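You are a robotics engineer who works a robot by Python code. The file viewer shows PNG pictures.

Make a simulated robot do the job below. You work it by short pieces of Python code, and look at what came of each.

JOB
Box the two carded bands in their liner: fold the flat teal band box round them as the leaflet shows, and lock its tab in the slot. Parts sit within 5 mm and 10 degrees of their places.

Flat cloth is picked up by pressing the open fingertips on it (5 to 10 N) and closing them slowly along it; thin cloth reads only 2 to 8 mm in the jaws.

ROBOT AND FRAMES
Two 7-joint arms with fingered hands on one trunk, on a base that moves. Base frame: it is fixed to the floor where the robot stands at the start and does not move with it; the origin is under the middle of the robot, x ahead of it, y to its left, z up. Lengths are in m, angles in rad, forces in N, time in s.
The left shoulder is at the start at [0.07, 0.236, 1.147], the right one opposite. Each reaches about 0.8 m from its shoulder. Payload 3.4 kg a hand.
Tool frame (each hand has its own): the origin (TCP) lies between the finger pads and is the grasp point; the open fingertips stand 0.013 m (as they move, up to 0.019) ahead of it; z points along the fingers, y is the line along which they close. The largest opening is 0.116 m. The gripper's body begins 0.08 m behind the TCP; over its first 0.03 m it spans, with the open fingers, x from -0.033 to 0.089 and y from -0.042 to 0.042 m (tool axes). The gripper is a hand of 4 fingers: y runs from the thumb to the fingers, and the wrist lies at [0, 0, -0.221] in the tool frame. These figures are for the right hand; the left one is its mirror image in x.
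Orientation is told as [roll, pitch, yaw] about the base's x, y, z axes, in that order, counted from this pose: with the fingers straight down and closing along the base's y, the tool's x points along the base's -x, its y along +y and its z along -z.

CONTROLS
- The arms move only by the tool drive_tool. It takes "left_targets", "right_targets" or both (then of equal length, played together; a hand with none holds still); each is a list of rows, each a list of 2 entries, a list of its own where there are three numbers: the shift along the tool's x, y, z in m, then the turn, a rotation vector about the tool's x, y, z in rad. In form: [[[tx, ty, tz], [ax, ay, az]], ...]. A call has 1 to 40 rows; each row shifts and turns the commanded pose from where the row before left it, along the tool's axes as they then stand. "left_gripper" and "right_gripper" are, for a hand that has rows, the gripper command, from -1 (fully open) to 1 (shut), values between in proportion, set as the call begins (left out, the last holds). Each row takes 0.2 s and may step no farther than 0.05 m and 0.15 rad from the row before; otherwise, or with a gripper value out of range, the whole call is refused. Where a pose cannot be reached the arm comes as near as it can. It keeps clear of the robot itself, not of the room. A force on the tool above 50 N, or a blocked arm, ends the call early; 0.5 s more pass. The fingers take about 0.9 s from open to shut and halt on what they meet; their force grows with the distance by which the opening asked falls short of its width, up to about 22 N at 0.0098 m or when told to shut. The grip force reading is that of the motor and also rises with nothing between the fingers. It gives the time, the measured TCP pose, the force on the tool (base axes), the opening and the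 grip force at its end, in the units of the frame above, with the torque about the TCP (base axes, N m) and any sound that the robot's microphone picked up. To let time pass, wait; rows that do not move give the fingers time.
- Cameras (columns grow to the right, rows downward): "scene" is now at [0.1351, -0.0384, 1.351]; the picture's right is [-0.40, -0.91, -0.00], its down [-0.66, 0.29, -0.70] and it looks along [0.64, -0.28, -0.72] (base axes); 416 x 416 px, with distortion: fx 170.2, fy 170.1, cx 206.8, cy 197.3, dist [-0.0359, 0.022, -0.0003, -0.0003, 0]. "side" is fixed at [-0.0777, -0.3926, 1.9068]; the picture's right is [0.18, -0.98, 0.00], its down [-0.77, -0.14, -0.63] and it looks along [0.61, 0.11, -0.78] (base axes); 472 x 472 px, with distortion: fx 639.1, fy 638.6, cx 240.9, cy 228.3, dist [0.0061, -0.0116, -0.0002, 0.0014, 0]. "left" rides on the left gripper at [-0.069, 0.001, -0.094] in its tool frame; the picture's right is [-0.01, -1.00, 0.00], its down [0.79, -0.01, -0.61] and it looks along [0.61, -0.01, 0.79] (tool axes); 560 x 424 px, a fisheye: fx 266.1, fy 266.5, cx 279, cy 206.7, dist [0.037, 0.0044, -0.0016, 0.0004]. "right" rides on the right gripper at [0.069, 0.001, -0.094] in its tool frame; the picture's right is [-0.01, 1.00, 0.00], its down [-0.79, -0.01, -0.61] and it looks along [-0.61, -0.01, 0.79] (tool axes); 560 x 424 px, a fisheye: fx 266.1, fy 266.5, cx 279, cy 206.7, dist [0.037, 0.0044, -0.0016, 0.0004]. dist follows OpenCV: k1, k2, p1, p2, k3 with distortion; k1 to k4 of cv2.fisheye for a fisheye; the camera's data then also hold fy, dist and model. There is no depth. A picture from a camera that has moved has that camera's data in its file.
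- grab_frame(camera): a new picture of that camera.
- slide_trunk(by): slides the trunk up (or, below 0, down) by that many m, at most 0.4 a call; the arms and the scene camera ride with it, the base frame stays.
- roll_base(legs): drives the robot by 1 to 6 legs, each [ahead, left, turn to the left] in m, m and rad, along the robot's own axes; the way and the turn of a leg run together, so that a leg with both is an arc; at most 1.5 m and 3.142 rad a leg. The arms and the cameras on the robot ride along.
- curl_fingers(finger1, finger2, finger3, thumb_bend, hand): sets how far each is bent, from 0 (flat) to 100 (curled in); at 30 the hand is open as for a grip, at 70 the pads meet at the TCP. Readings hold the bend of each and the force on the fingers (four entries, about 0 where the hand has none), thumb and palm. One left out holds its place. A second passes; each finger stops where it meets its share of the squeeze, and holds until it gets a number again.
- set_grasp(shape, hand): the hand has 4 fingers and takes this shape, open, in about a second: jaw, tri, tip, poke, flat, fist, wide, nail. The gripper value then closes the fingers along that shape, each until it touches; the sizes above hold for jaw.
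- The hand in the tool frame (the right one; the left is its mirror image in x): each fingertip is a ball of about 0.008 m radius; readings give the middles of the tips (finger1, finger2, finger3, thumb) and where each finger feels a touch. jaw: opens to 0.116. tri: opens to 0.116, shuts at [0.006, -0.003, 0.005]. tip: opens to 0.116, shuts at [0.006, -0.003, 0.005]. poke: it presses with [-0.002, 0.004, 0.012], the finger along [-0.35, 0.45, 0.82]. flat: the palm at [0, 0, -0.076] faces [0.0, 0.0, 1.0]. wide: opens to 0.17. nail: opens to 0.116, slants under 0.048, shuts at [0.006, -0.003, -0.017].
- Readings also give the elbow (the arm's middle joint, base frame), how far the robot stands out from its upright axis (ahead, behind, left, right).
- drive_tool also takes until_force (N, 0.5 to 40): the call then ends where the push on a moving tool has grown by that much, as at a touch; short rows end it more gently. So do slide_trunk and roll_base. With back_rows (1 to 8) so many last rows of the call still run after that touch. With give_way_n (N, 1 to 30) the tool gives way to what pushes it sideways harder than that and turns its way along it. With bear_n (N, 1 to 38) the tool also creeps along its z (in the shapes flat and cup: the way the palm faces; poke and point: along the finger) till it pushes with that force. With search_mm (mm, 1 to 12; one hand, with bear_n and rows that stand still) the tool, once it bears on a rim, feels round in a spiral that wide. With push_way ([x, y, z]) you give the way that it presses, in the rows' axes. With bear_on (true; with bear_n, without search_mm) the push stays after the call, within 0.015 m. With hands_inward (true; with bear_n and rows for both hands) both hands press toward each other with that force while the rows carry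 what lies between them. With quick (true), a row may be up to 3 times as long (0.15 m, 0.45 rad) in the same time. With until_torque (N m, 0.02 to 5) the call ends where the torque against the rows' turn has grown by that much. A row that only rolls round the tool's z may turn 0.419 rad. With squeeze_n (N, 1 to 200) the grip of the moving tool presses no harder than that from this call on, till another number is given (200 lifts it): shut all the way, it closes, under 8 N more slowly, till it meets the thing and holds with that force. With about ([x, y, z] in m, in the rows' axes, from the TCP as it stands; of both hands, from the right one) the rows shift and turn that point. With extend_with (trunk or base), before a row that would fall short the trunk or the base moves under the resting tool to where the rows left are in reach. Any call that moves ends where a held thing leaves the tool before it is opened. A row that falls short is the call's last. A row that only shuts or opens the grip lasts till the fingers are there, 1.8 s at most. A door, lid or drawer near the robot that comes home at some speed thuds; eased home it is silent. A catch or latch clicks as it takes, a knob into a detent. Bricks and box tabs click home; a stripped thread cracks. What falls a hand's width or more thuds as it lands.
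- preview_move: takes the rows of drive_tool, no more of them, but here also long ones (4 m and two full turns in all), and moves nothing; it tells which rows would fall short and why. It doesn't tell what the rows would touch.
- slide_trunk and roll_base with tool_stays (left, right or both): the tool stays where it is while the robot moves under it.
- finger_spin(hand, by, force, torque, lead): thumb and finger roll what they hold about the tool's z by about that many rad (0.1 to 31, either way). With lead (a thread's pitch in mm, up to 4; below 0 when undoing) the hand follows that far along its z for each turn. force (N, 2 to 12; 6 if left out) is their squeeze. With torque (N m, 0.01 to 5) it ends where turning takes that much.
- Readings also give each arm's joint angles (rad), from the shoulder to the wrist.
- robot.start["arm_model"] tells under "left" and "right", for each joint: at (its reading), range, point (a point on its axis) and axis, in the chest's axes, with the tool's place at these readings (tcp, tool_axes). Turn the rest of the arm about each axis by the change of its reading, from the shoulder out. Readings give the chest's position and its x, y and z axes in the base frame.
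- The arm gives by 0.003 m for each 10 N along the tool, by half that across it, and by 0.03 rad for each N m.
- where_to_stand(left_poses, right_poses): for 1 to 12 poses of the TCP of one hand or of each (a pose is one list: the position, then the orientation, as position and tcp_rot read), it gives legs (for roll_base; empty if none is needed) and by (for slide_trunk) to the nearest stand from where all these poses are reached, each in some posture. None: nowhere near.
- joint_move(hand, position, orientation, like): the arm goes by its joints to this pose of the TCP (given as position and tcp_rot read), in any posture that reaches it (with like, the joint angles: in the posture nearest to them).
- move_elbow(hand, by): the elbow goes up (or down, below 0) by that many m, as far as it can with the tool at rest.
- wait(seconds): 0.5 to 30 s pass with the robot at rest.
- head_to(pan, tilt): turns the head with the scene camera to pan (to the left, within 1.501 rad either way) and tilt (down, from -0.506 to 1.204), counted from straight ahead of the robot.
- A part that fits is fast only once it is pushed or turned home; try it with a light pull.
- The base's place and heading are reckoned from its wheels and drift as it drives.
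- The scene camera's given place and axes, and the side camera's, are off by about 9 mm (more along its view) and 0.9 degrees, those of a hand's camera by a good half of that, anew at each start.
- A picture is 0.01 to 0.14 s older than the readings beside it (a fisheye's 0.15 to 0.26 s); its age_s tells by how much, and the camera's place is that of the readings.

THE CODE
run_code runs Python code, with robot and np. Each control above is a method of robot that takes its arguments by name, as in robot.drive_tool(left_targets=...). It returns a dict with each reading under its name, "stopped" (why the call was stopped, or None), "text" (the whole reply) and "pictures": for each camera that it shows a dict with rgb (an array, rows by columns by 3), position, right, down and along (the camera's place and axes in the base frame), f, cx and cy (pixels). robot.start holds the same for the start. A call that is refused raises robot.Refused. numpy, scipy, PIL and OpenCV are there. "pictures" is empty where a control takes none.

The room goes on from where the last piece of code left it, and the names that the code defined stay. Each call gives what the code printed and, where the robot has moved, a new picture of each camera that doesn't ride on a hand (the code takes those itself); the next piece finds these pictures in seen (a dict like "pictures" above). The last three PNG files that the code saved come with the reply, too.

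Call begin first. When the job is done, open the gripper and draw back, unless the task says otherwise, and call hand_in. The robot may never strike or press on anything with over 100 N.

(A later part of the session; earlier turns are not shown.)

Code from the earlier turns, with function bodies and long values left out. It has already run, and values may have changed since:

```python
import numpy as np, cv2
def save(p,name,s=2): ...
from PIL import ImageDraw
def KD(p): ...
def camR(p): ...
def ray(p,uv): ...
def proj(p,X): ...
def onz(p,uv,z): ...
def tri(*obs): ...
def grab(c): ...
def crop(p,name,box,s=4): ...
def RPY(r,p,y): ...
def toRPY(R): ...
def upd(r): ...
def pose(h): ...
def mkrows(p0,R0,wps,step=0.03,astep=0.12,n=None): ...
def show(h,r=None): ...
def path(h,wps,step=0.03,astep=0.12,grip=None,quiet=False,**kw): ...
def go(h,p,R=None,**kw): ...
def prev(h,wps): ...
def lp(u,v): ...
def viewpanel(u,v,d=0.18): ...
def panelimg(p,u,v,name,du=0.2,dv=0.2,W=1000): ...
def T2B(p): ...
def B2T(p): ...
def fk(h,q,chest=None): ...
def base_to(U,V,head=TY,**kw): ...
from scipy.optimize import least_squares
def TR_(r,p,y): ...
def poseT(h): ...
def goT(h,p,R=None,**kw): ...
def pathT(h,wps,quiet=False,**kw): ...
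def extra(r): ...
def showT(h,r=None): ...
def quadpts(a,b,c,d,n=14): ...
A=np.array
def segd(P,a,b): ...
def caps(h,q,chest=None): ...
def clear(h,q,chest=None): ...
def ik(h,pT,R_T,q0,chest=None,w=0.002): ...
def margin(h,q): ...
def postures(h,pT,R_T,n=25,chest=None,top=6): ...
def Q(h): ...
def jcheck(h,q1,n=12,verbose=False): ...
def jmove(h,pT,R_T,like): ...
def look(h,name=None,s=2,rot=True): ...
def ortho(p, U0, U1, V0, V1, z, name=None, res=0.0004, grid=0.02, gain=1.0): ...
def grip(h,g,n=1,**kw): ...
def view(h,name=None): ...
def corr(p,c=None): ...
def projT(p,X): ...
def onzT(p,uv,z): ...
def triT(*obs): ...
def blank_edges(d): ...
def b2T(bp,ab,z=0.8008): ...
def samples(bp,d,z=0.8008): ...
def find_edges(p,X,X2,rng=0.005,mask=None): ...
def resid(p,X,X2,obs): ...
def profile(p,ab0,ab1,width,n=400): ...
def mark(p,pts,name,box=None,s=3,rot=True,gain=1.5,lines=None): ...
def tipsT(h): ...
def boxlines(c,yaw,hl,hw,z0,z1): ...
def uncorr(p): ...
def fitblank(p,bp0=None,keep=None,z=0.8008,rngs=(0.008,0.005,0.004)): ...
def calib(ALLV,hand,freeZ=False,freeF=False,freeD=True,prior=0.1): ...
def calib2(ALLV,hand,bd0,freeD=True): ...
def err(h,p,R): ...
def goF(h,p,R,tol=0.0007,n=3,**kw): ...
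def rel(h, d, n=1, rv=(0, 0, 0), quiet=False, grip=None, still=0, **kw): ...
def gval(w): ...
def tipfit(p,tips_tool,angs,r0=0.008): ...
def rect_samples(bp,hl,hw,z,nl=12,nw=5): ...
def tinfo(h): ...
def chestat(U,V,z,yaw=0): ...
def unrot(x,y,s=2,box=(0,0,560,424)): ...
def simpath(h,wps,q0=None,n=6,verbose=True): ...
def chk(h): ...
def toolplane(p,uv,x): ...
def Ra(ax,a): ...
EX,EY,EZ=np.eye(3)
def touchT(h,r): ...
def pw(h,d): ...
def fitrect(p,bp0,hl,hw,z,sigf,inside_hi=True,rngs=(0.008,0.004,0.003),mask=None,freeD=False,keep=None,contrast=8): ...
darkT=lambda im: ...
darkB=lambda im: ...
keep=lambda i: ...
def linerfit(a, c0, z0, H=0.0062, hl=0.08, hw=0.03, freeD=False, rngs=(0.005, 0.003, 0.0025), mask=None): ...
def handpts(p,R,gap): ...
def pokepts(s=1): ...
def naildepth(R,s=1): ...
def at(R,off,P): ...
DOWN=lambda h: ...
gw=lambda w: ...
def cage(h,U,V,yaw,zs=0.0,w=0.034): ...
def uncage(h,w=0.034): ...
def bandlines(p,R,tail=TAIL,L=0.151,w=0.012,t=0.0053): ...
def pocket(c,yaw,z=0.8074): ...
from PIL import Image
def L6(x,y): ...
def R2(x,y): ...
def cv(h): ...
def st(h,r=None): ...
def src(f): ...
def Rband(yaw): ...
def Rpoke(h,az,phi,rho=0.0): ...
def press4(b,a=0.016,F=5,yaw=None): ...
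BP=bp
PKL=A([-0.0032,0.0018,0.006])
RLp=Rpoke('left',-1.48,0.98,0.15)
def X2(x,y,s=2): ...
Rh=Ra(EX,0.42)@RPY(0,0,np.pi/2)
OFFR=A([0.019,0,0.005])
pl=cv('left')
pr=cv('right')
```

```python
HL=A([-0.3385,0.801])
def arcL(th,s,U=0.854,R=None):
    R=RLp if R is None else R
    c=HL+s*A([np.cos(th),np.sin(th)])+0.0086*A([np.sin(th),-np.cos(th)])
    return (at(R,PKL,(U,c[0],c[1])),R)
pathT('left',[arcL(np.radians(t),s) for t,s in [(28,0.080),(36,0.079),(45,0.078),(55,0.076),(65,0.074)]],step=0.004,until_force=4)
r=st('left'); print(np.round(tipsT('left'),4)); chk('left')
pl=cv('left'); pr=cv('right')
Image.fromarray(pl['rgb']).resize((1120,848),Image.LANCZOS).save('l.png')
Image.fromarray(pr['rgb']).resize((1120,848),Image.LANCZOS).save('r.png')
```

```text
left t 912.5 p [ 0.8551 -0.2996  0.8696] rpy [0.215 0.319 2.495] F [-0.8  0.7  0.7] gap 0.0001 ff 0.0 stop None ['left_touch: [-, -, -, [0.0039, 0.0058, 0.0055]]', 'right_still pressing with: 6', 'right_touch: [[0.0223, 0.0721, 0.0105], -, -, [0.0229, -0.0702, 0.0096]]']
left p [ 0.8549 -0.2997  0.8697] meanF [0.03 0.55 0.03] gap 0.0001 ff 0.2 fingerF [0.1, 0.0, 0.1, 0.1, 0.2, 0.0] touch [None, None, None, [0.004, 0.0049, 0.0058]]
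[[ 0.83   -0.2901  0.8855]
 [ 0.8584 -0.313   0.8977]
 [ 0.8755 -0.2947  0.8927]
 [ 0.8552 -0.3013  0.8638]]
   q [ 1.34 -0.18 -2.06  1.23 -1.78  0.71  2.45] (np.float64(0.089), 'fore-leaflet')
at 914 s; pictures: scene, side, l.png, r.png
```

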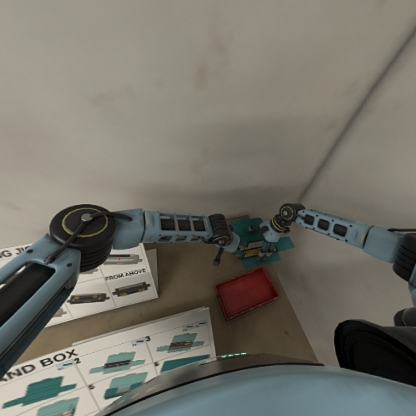

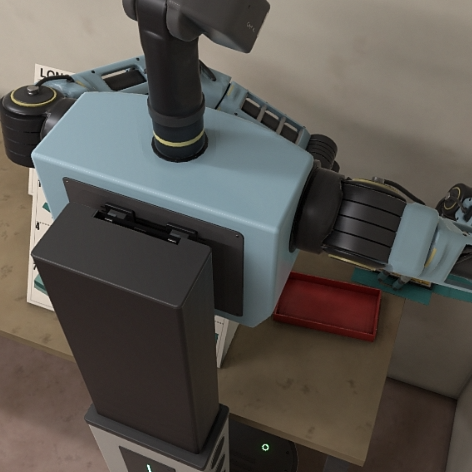

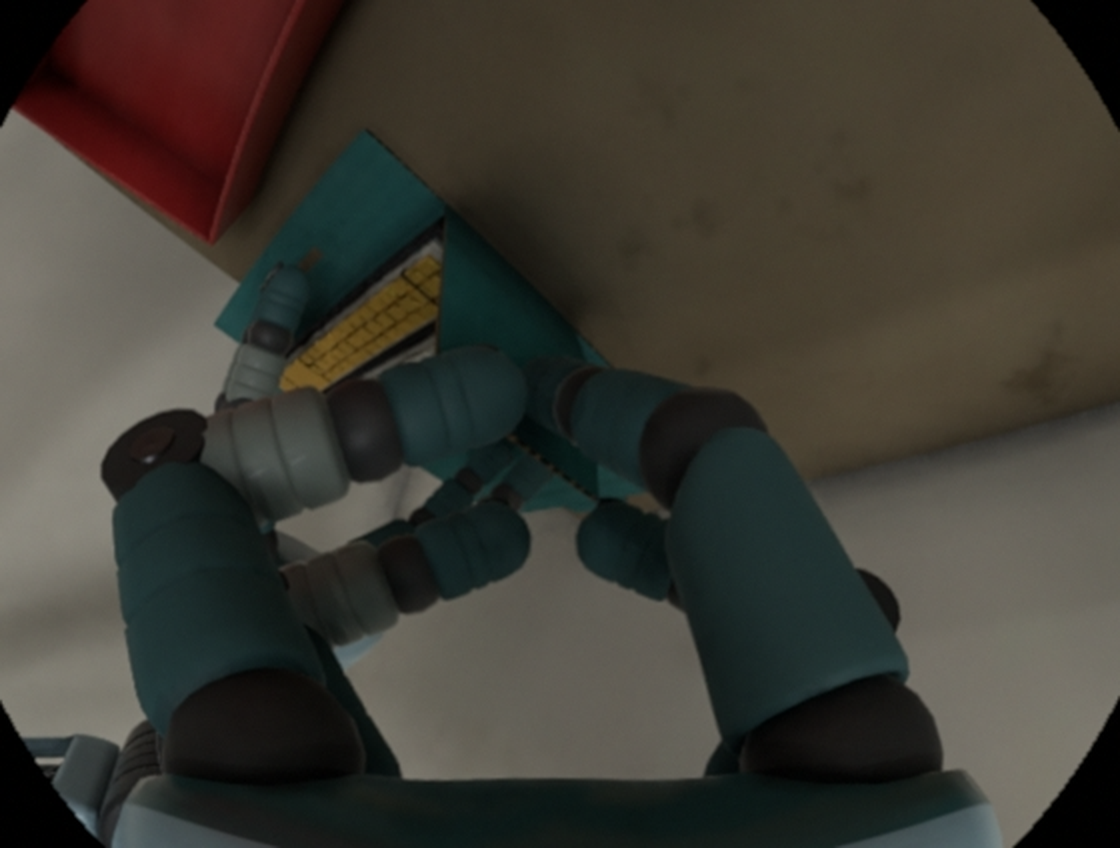

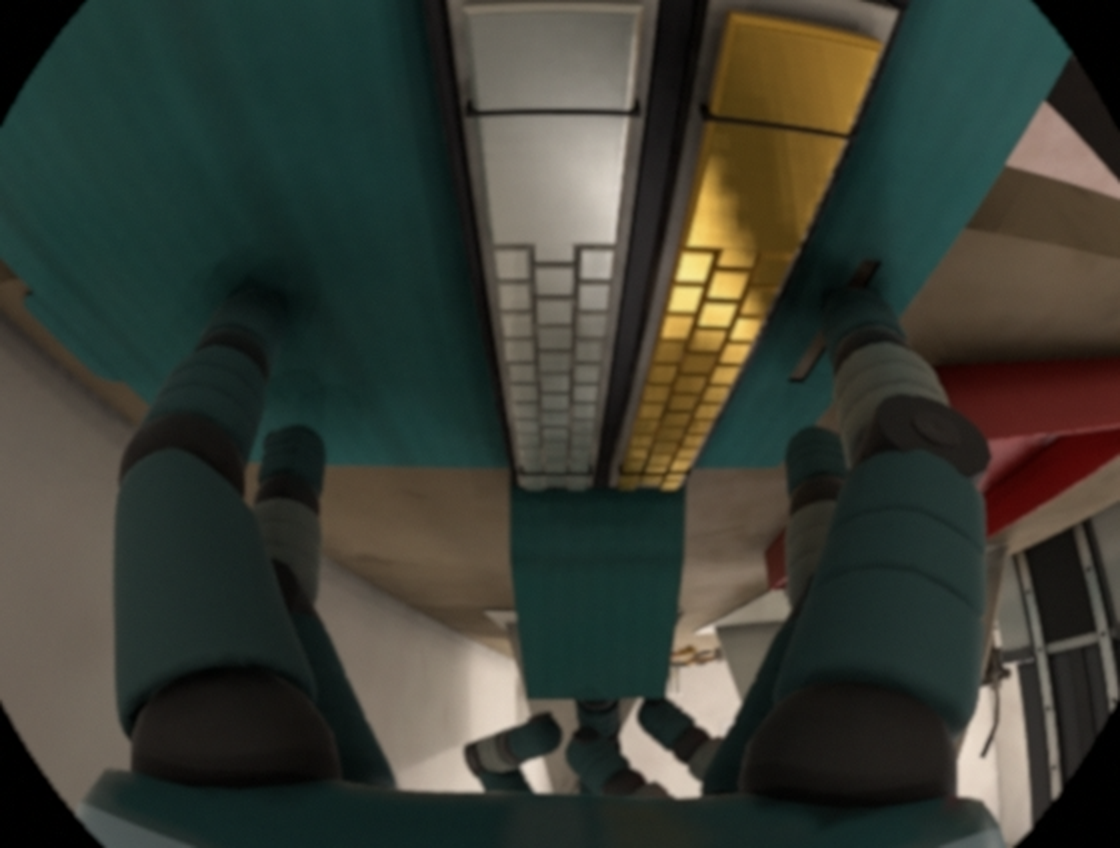

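```python
ANG=dict(wl=0,fl=0,wr=0,fr=0,front=0,back=0,lid=0,flap=0,tab=0)
def model(bp,g):
    z0=0.8007; P={}
    def T(pts):
        pts=A(pts,float); c,s=np.cos(bp[2]),np.sin(bp[2])
        return np.stack([bp[0]+c*pts[:,0]-s*pts[:,1],bp[1]+s*pts[:,0]+c*pts[:,1],z0+pts[:,2]],1)
    rad=np.radians
    for s,w,f in ((1,'wl','fl'),(-1,'wr','fr')):
        t1=rad(g[w]); t2=t1+rad(g[f])
        b0=0.0815; b1=b0+0.034*np.cos(t1); z1=0.034*np.sin(t1); b2=b1+0.052*np.cos(t2); z2=z1+0.052*np.sin(t2)
        P[w]=T([[-0.031,s*b0,0],[-0.031,s*b1,z1],[0.032,s*b1,z1],[0.032,s*b0,0]])
        P[f]=T([[-0.031,s*b1,z1],[-0.0265,s*b2,z2],[0.0275,s*b2,z2],[0.032,s*b1,z1]])
    t=rad(g['front']); d=A([-np.cos(t),np.sin(t)]); h=A([-0.0326,0])
    def quad(p,q,w1,w2=None):
        w2=w1 if w2 is None else w2
        return T([[p[0],-w1,p[1]],[q[0],-w2,q[1]],[q[0],w2,q[1]],[p[0],w1,p[1]]])
    P['front']=quad(h,h+0.0344*d,0.082); P['slot']=quad(h+0.0154*d,h+0.0204*d,0.0235)
    p=A([0.0337,0]); t=0
    for k,L,w1,w2 in (('back',0.0353,0.082,0.082),('lid',0.067,0.082,0.082),('flap',0.017,0.082,0.079),('tab',0.010,0.022,0.019)):
        t+=rad(g[k]); q=p+L*A([np.cos(t),np.sin(t)]); P[k]=quad(p,q,w1,w2); p=q
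    return P
def overlay(p,P,name,box=None,s=2,gain=1.4,keys=None,pts=None):
    im=np.clip(p['rgb'].astype(float)*gain,0,255).astype(np.uint8)
    if box is None: box=(0,0,im.shape[1],im.shape[0])
    I=Image.fromarray(im[box[1]:box[3],box[0]:box[2]]).resize(((box[2]-box[0])*s,(box[3]-box[1])*s),Image.LANCZOS)
    D=ImageDraw.Draw(I)
    for k,poly in (P or {}).items():
        if keys and k not in keys: continue
        for i in range(len(poly)):
            seg=poly[i]+np.linspace(0,1,25)[:,None]*(poly[(i+1)%len(poly)]-poly[i])
            uv=(np.array(projT(p,seg))+0.5-A(box[:2]))*s-0.5
            for u,v in uv[::1]:
                if np.isfinite(u) and abs(u)<5000 and abs(v)<5000: D.ellipse([u-0.8,v-0.8,u+0.8,v+0.8],fill=(255,60,60) if k in('wl','wr','front','back','flap') else (255,255,0))
    if pts is not None:
        for u,v in (np.array(projT(p,A(pts)))+0.5-A(box[:2]))*s-0.5: D.ellipse([u-3,v-3,u+3,v+3],outline=(0,255,255))
    I.save(name)
def fitang(obs,keys,bp,g,freebp=False):
    # obs: (pic,(u,v),panel,corner)
    x0=[g[k] for k in keys]+([0,0,0] if freebp else [])
    def un(x):
        gg=dict(g); gg.update({k:float(v) for k,v in zip(keys,x)})
        return (bp+A(x[len(keys):])*A([0.001,0.001,0.01]) if freebp else bp),gg
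    def f(x):
        b,gg=un(x); P=model(b,gg)
        return np.concatenate([np.ravel(projT(p,P[k][i][None]))-A(uv) for p,uv,k,i in obs])
    s=least_squares(f,x0); b,gg=un(s.x)
    print({k:round(gg[k],1) for k in keys},np.round(b,4),'res px',np.round(s.fun,1))
    return b,gg
obs=[(pr,X2(528,697),'fl',2),(pr,X2(667,699),'fl',1),(pl,X2(596,501),'fl',2),(pl,X2(446,204),'wl',0),(pl,X2(367,129),'front',2),(pr,X2(683,563),'wl',1),(pr,X2(512,560),'wl',2)]
b,g=fitang(obs,['wl','fl'],BP,dict(ANG,wl=60,fl=5),True)
overlay(pr,model(b,g),'r.png'); overlay(pl,model(b,g),'l.png')
```

```text
{'wl': 62.6, 'fl': 9.5} [ 0.8551 -0.4188  0.0141] res px [-1.7  0.7  1.5 -1.5  0.9  1.5  0.4  0.2 -1.7 -1.   0.  -1.7 -0.   0.8]
at 914 s; pictures: r.png, l.png
```

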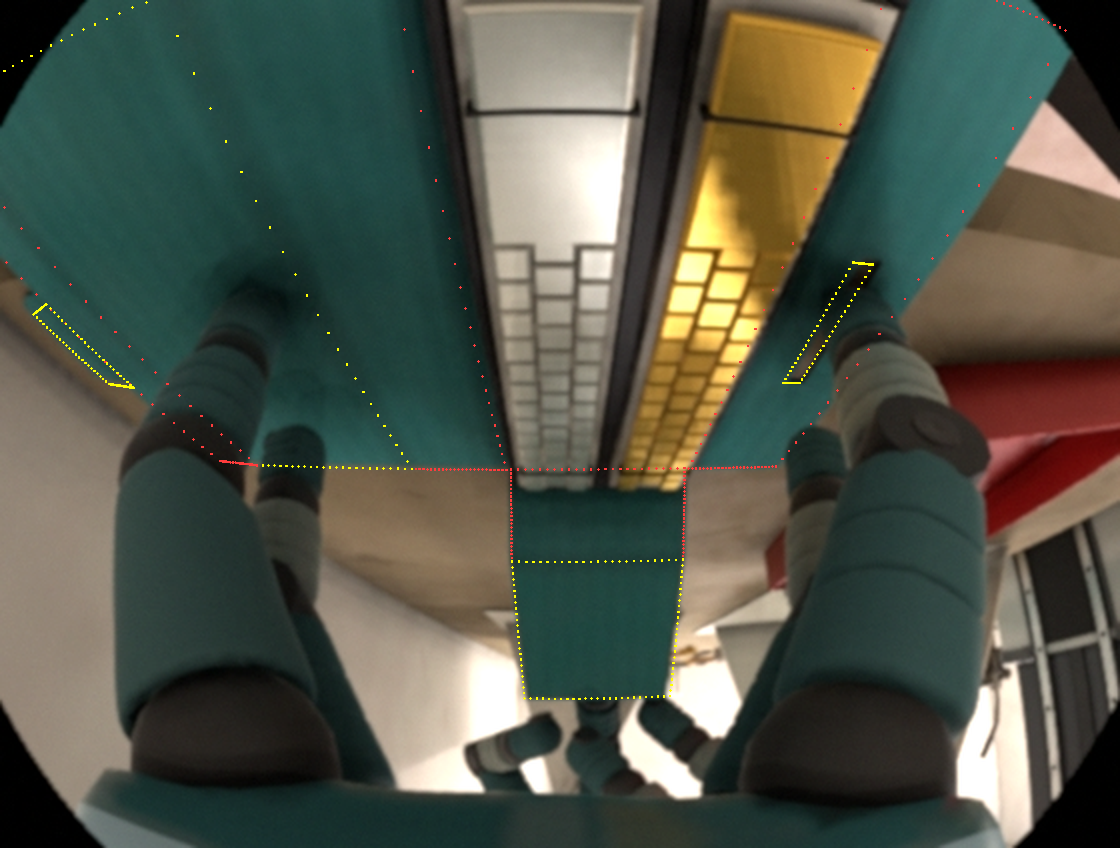

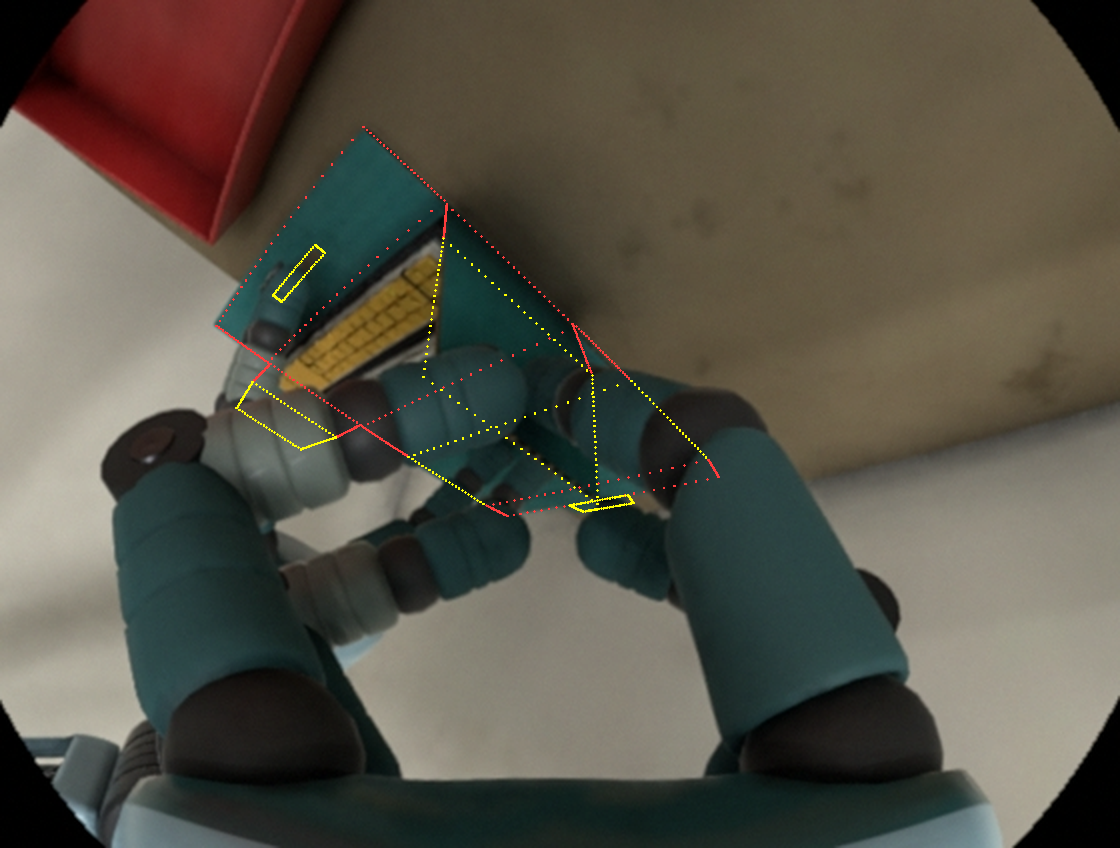

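```python
BP=b; HL=A([BP[1]+0.0815,0.801])
pathT('left',[arcL(np.radians(t),s) for t,s in [(75,0.073),(85,0.072),(95,0.072),(104,0.072)]],step=0.004,until_force=3)
r=st('left'); print(np.round(tipsT('left'),4)); chk('left')
pl1=cv('left'); pr1=cv('right')
pathT('left',[arcL(np.radians(t),s) for t,s in [(90,0.072),(75,0.074),(60,0.078)]],step=0.006)
r=st('left')
pl=cv('left'); pr=cv('right')
overlay(pr1,model(BP,dict(ANG,wl=99,fl=12)),'r1.png',box=(140,180,440,424),s=3,keys=['wl','fl'])
overlay(pl1,model(BP,dict(ANG,wl=99,fl=12)),'l1.png',box=(100,0,400,300),s=3,keys=['wl','fl'])
overlay(pl,model(BP,dict(ANG,wl=80,fl=0)),'l.png',box=(100,0,400,300),s=3,keys=['wl','fl'])
```

```text
left t 917.4 p [ 0.8573 -0.3444  0.8811] rpy [0.216 0.326 2.503] F [ 1.6 -0.2  1.2] gap 0.0001 ff 0.1 stop None ['right_still pressing with: 6', 'right_touch: [[0.0232, 0.0711, 0.0103], -, -, [0.0224, -0.0693, 0.0111]]']
left p [ 0.8574 -0.3444  0.881 ] meanF [-0.08 -0.12 -0.17] gap 0.0001 ff 0.0 fingerF [0.0, 0.0, 0.1, 0.1, 0.3, 0.0] touch None
[[ 0.8323 -0.335   0.8966]
 [ 0.8609 -0.3577  0.9091]
 [ 0.8779 -0.3392  0.9041]
 [ 0.8572 -0.3468  0.8751]]
   q [ 1.29 -0.32 -2.01  1.02 -1.72  0.75  2.37] (np.float64(0.111), 'fore-leaflet')
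left t 921.6 p [ 0.8573 -0.2893  0.8696] rpy [0.219 0.321 2.502] F [-0.9 -0.3  0.3] gap 0.0001 ff 0.0 stop None ['right_still pressing with: 6', 'right_touch: [[0.0228, 0.0723, 0.0108], -, -, [0.0232, -0.0702, 0.01]]']
left p [ 0.8573 -0.2892  0.8696] meanF [0.1  0.15 0.22] gap 0.0001 ff 0.1 fingerF [0.1, 0.0, 0.0, 0.0, 0.1, 0.0] touch None
at 923 s; pictures: scene, side, r1.png, l1.png, l.png
```

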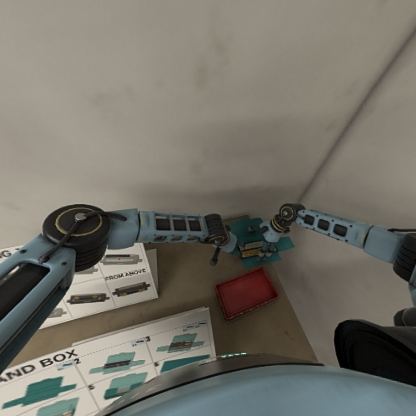

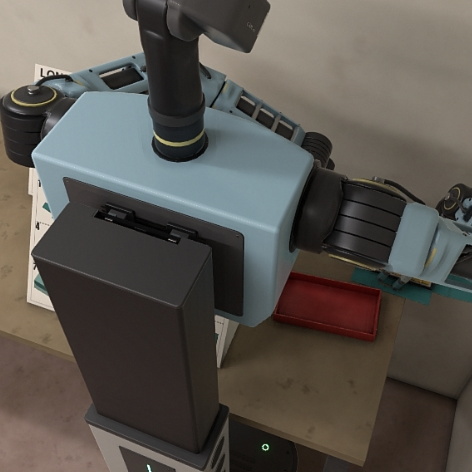

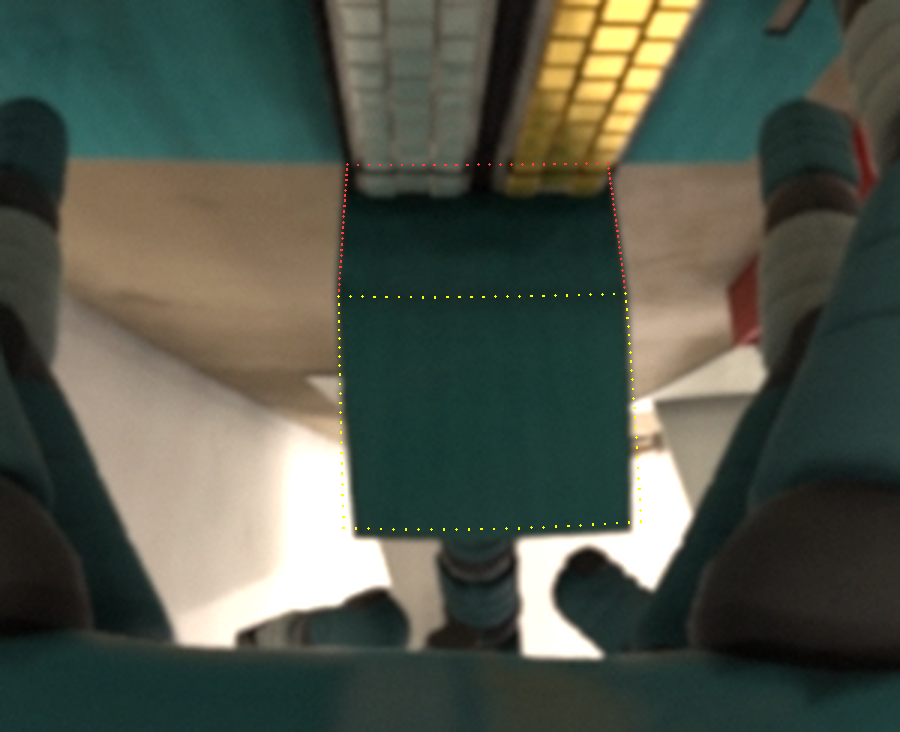

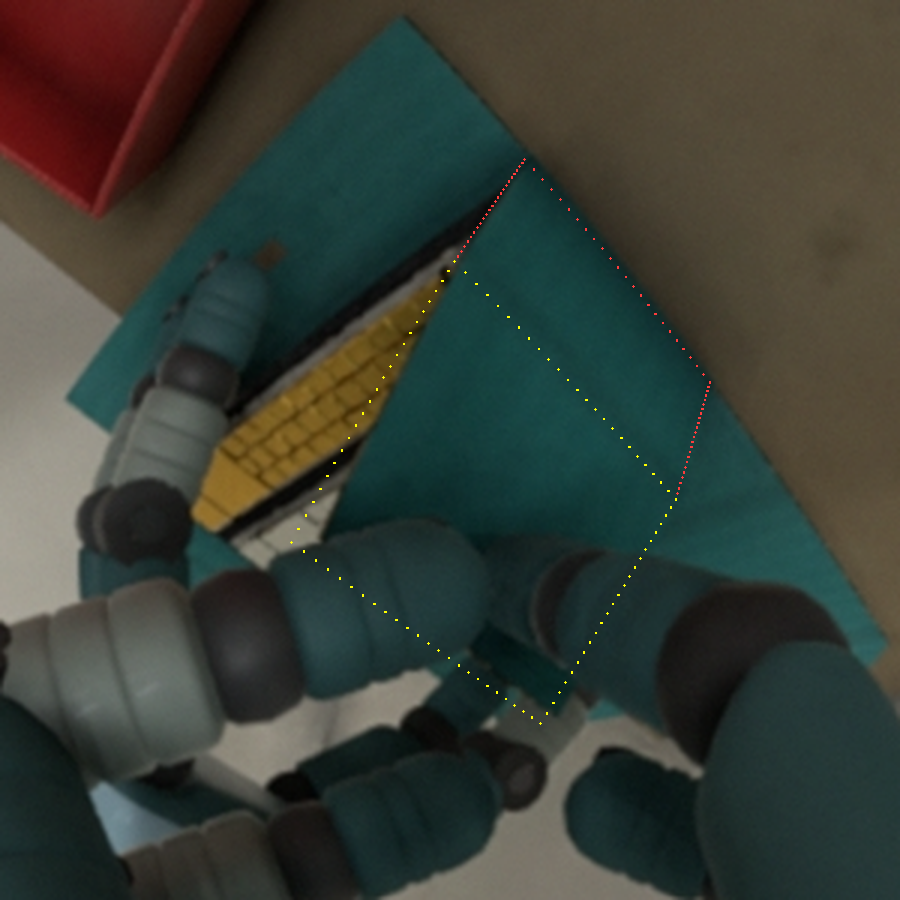

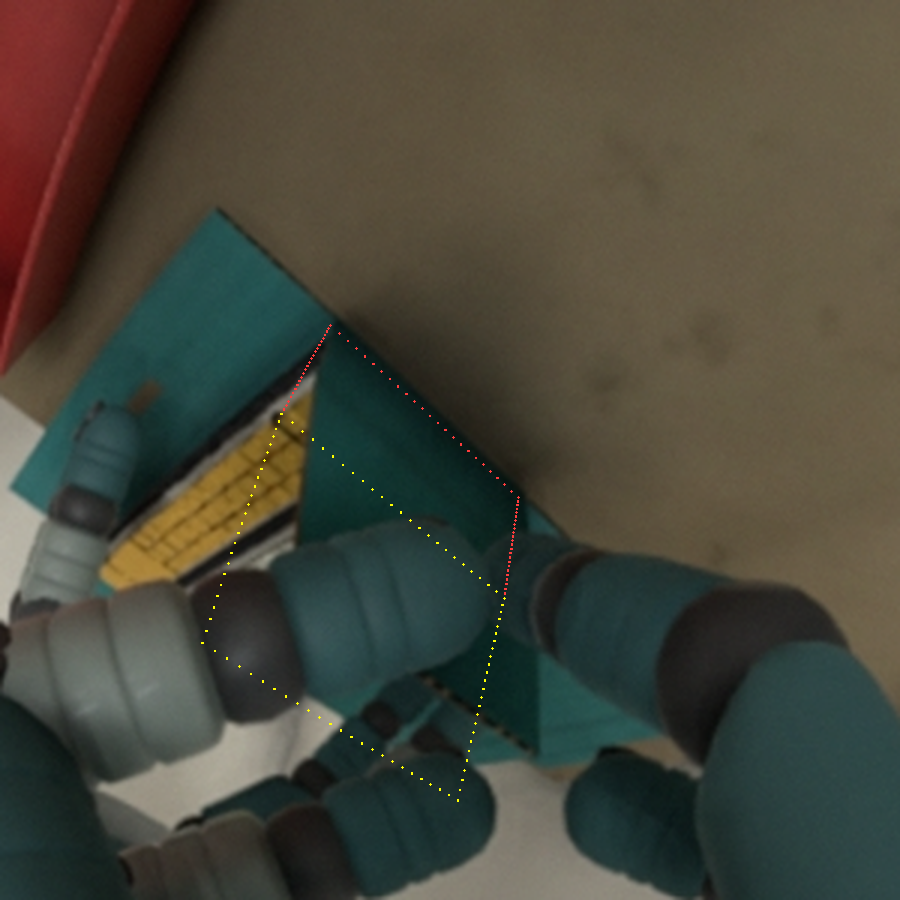

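```python
pathT('left',[arcL(np.radians(t),s) for t,s in [(50,0.078),(40,0.079)]],step=0.005)
r=st('left')
pl=cv('left'); pr=cv('right')
overlay(pl,model(BP,dict(ANG,wl=50,fl=0)),'l.png',box=(100,50,400,350),s=3,keys=['wl','fl'])
overlay(pr,model(BP,dict(ANG,wl=50,fl=0)),'r.png',box=(140,180,440,424),s=3,keys=['wl','fl'])
```

```text
left t 924.8 p [ 0.8581 -0.2702  0.8519] rpy [0.221 0.321 2.502] F [-0.3  0.2 -0.5] gap 0.0001 ff 0.1 stop None ['right_still pressing with: 6', 'right_touch: [[0.0227, 0.072, 0.0097], -, -, [0.0218, -0.0691, 0.0112]]']
left p [ 0.8581 -0.2703  0.8518] meanF [ 0.29  0.36 -0.15] gap 0.0001 ff 0.0 fingerF [0.0, 0.0, 0.0, 0.0, 0.0, 0.0] touch None
at 926 s; pictures: scene, side, l.png, r.png
```

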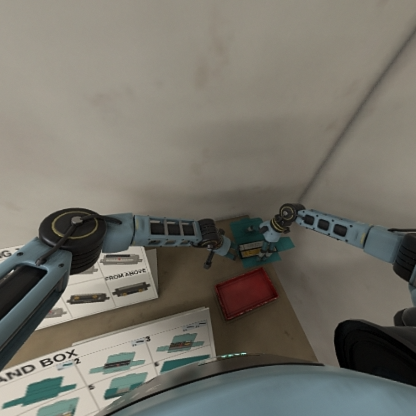

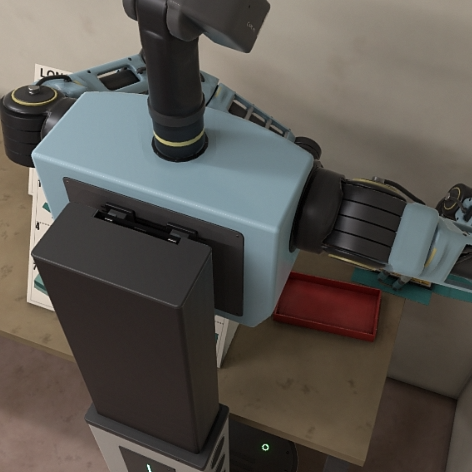

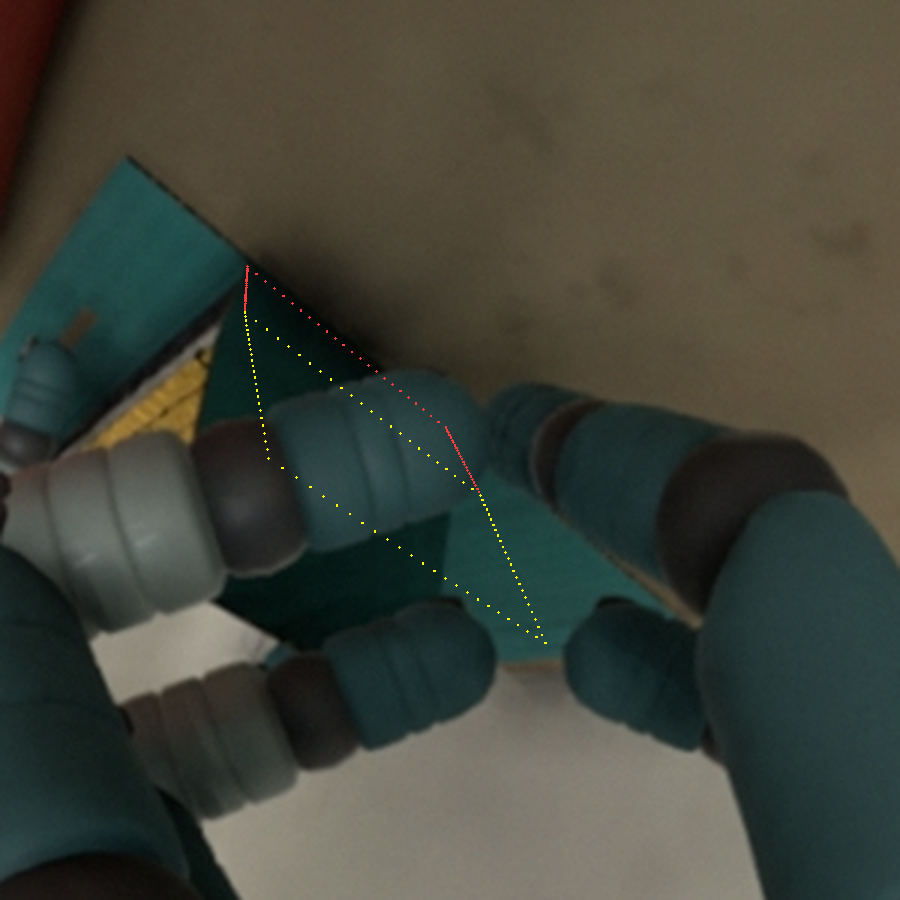

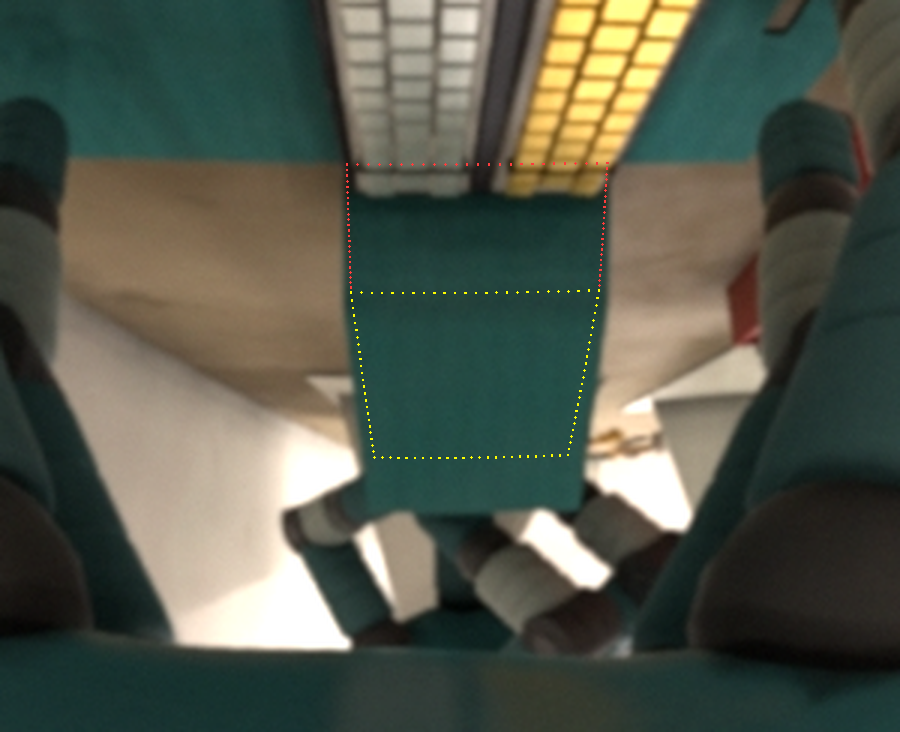

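```python
goT('left',A([0.85,-0.235,0.875]),RLp,step=0.006); chk('left')
r=st('left')
pl=cv('left'); pr=cv('right')
overlay(pl,model(BP,dict(ANG,wl=68,fl=0)),'l.png',box=(100,50,400,350),s=3,keys=['wl','fl'])
overlay(pr,model(BP,dict(ANG,wl=68,fl=0)),'r.png',box=(140,180,440,424),s=3,keys=['wl','fl'])
```

```text
left t 928.4 p [ 0.8476 -0.2334  0.8745] rpy [0.219 0.321 2.502] F [ 0.3 -0.4 -0.7] gap 0.0001 ff 0.0 stop None ['right_still pressing with: 6', 'right_touch: [[0.0235, 0.0728, 0.0102], -, -, [0.0223, -0.0679, 0.0106]]']
   q [ 1.4   0.06 -2.09  1.52 -1.91  0.68  2.56] (np.float64(0.06), 'fore-leaflet')
left p [ 0.8476 -0.2334  0.8746] meanF [-0.38  0.17  0.01] gap 0.0001 ff 0.1 fingerF [0.0, 0.1, 0.0, 0.1, 0.1, 0.0] touch None
at 930 s; pictures: scene, side, l.png, r.png
```

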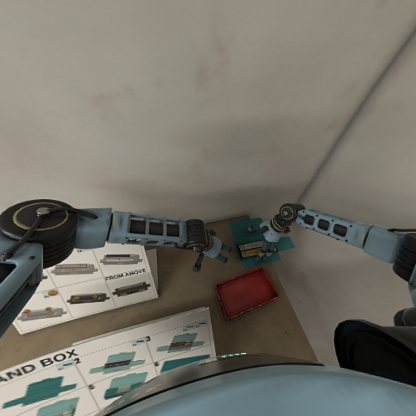

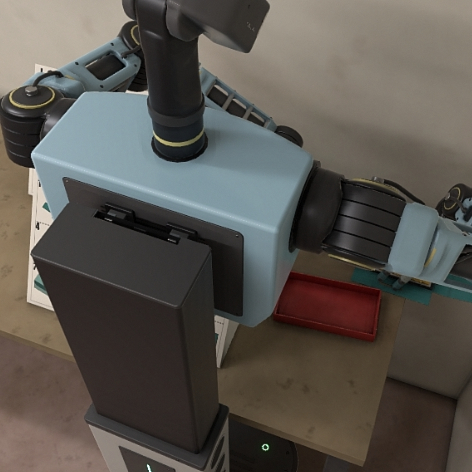

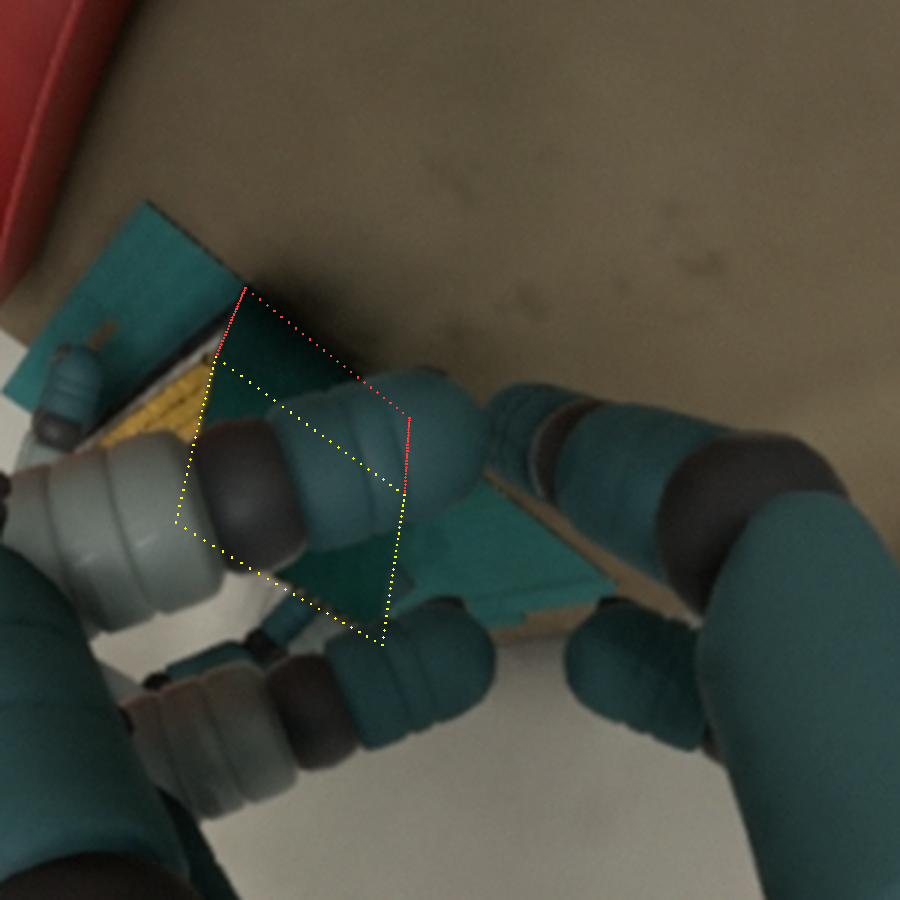

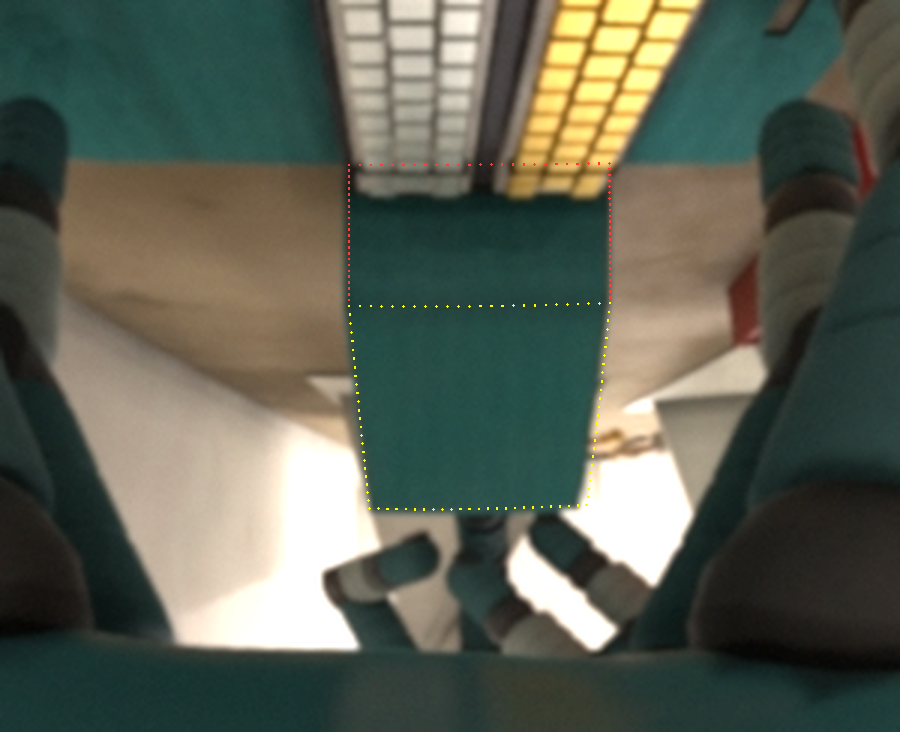

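```python
def fan(p,bp,key,vals,g0,name,box,s=3,keys=None,gain=1.8):
    P={}
    for i,v in enumerate(vals):
        M=model(bp,dict(g0,**{key:v}))
        for k in keys: P[k+str(i)]=M[k]
    overlay(p,P,name,box=box,s=s,gain=gain)
pathT('left',[arcL(np.radians(t),s) for t,s in [(62,0.075),(75,0.073),(85,0.072),(95,0.072),(104,0.072)]],step=0.005)
robot.wait(seconds=10); r=st('left')
pathT('left',[arcL(np.radians(t),s) for t,s in [(90,0.072),(75,0.074),(60,0.078)]]+[(A([0.85,-0.235,0.875]),RLp)],step=0.008)
r=st('left')
pl2=cv('left')
fan(pl2,BP,'wl',[68,78,88],ANG,'l.png',(100,100,300,300),s=5,keys=['fl'])
fan(pl,BP,'wl',[68,78,88],ANG,'l0.png',(100,100,300,300),s=5,keys=['fl'])
```

```text
left t 935.9 p [ 0.8566 -0.3466  0.8803] rpy [0.218 0.327 2.488] F [0.2 1.2 0. ] gap 0.0001 ff 0.2 stop None ['right_still pressing with: 6', 'right_touch: [[0.023, 0.0717, 0.0101], -, -, [0.0231, -0.0699, 0.0103]]']
left p [ 0.8567 -0.3467  0.8802] meanF [-0.22  0.39  0.42] gap 0.0001 ff 0.1 fingerF [0.1, 0.1, 0.1, 0.1, 0.2, 0.1] touch None
left t 950.3 p [ 0.8497 -0.2326  0.8754] rpy [0.22  0.32  2.498] F [ 0.3 -0.1  0.3] gap 0.0001 ff 0.1 stop None ['right_still pressing with: 6', 'right_touch: [[0.023, 0.0704, 0.0103], -, -, [0.0228, -0.0705, 0.0093]]']
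left p [ 0.8498 -0.2328  0.8752] meanF [ 0.    0.16 -0.29] gap 0.0001 ff 0.1 fingerF [0.0, 0.0, 0.0, 0.0, 0.0, 0.1] touch None
at 951 s; pictures: scene, side, l.png, l0.png
```

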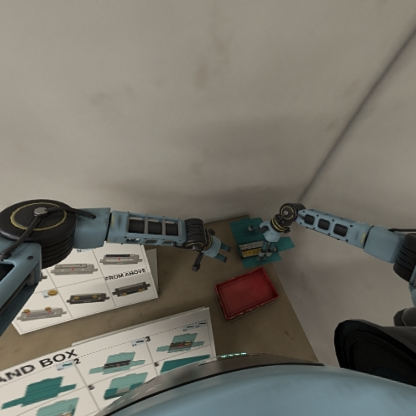

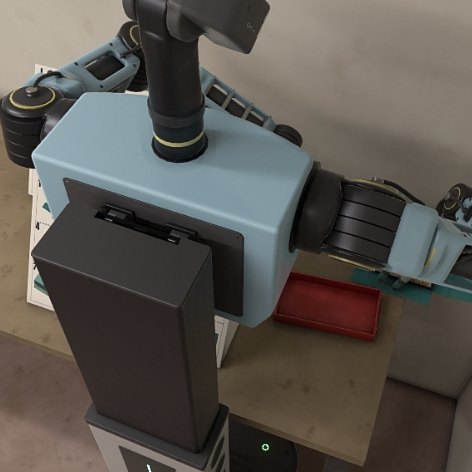

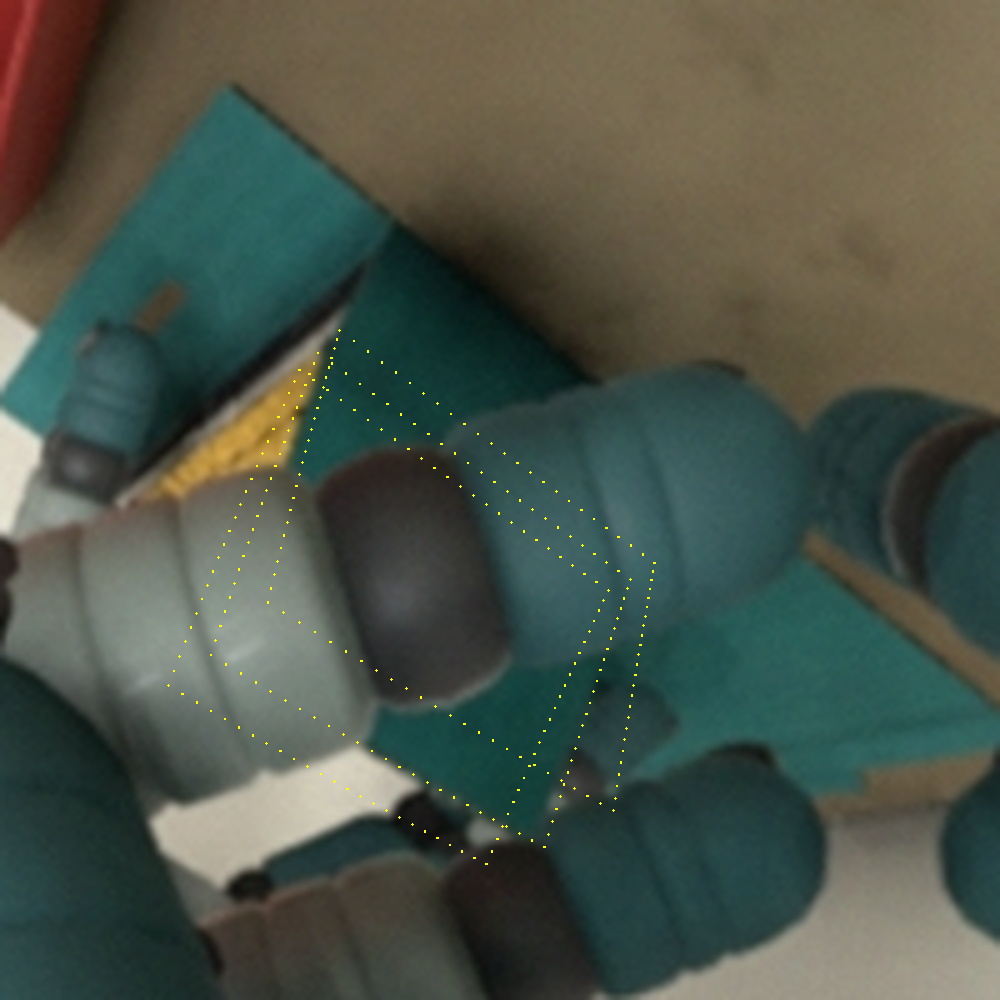

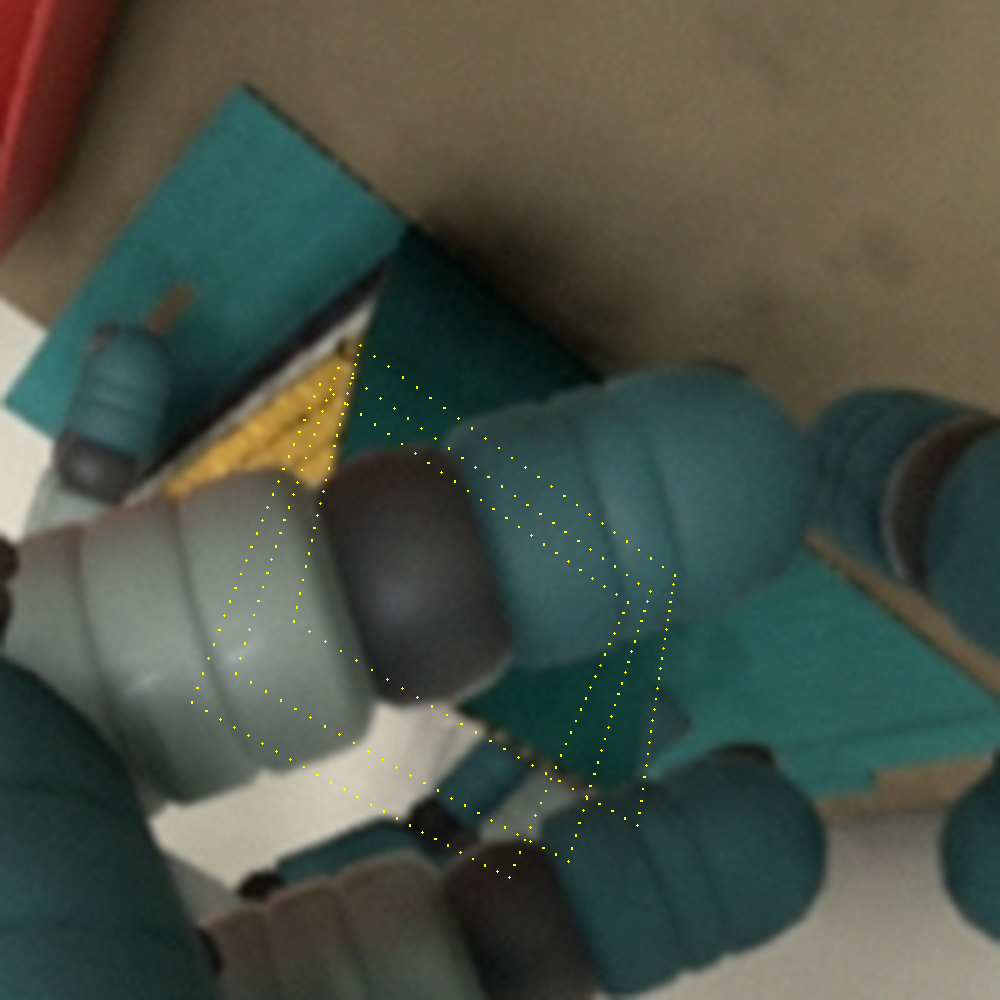

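```python
pathT('left',[arcL(np.radians(t),s) for t,s in [(70,0.073),(85,0.071),(95,0.070),(104,0.069)]],step=0.006)
pathT('left',[arcL(np.radians(t),s) for t,s in [(112,0.068)]],step=0.004,until_force=3); chk('left')
pl1=cv('left')
robot.wait(seconds=20); r=st('left')
pl3=cv('left')
pathT('left',[arcL(np.radians(t),s) for t,s in [(95,0.072),(78,0.074)]]+[(A([0.85,-0.245,0.885]),RLp)],step=0.008)
r=st('left')
pl2=cv('left')
overlay(pl1,model(BP,dict(ANG,wl=100,fl=24)),'l1.png',box=(100,0,400,300),s=3,keys=['wl','fl'])
overlay(pl3,model(BP,dict(ANG,wl=100,fl=24)),'l3.png',box=(100,0,400,300),s=3,keys=['wl','fl'])
overlay(pl2,model(BP,dict(ANG,wl=84,fl=17)),'l2.png',box=(100,50,340,290),s=4,keys=['wl','fl'])
```

```text
left t 956.1 p [ 0.8582 -0.3448  0.8772] rpy [0.215 0.324 2.498] F [0.1 0.5 0.4] gap 0.0001 ff 0.1 stop None ['right_still pressing with: 6', 'right_touch: [[0.0228, 0.0714, 0.01], -, -, [0.0221, -0.0696, 0.0106]]']
left t 957.3 p [ 0.8562 -0.3522  0.8723] rpy [0.215 0.324 2.498] F [0.4 0.2 0.2] gap 0.0001 ff 0.0 stop None ['left_touch: [-, -, -, [0.0015, 0.0047, 0.0115]]', 'right_still pressing with: 6', 'right_touch: [[0.023, 0.0719, 0.0095], -, -, [0.0221, -0.0691, 0.0096]]']
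   q [ 1.24 -0.36 -2.    0.94 -1.73  0.77  2.32] (np.float64(0.102), 'upper-leaflet')
left p [ 0.8563 -0.3519  0.8727] meanF [-0.14  0.39 -0.24] gap 0.0001 ff 0.1 fingerF [0.0, 0.0, 0.0, 0.1, 0.1, 0.1] touch None
left t 982.4 p [ 0.8498 -0.2444  0.8848] rpy [0.215 0.324 2.499] F [ 0.4 -0.1  0.3] gap 0.0001 ff 0.1 stop None ['right_still pressing with: 6', 'right_touch: [[0.0229, 0.0709, 0.0098], -, -, [0.0223, -0.0688, 0.0113]]']
left p [ 0.85   -0.2447  0.8851] meanF [-0.02 -0.    0.16] gap 0.0001 ff 0.1 fingerF [0.0, 0.0, 0.0, 0.0, 0.0, 0.0] touch None
at 983 s; pictures: scene, side, l1.png, l3.png, l2.png
```

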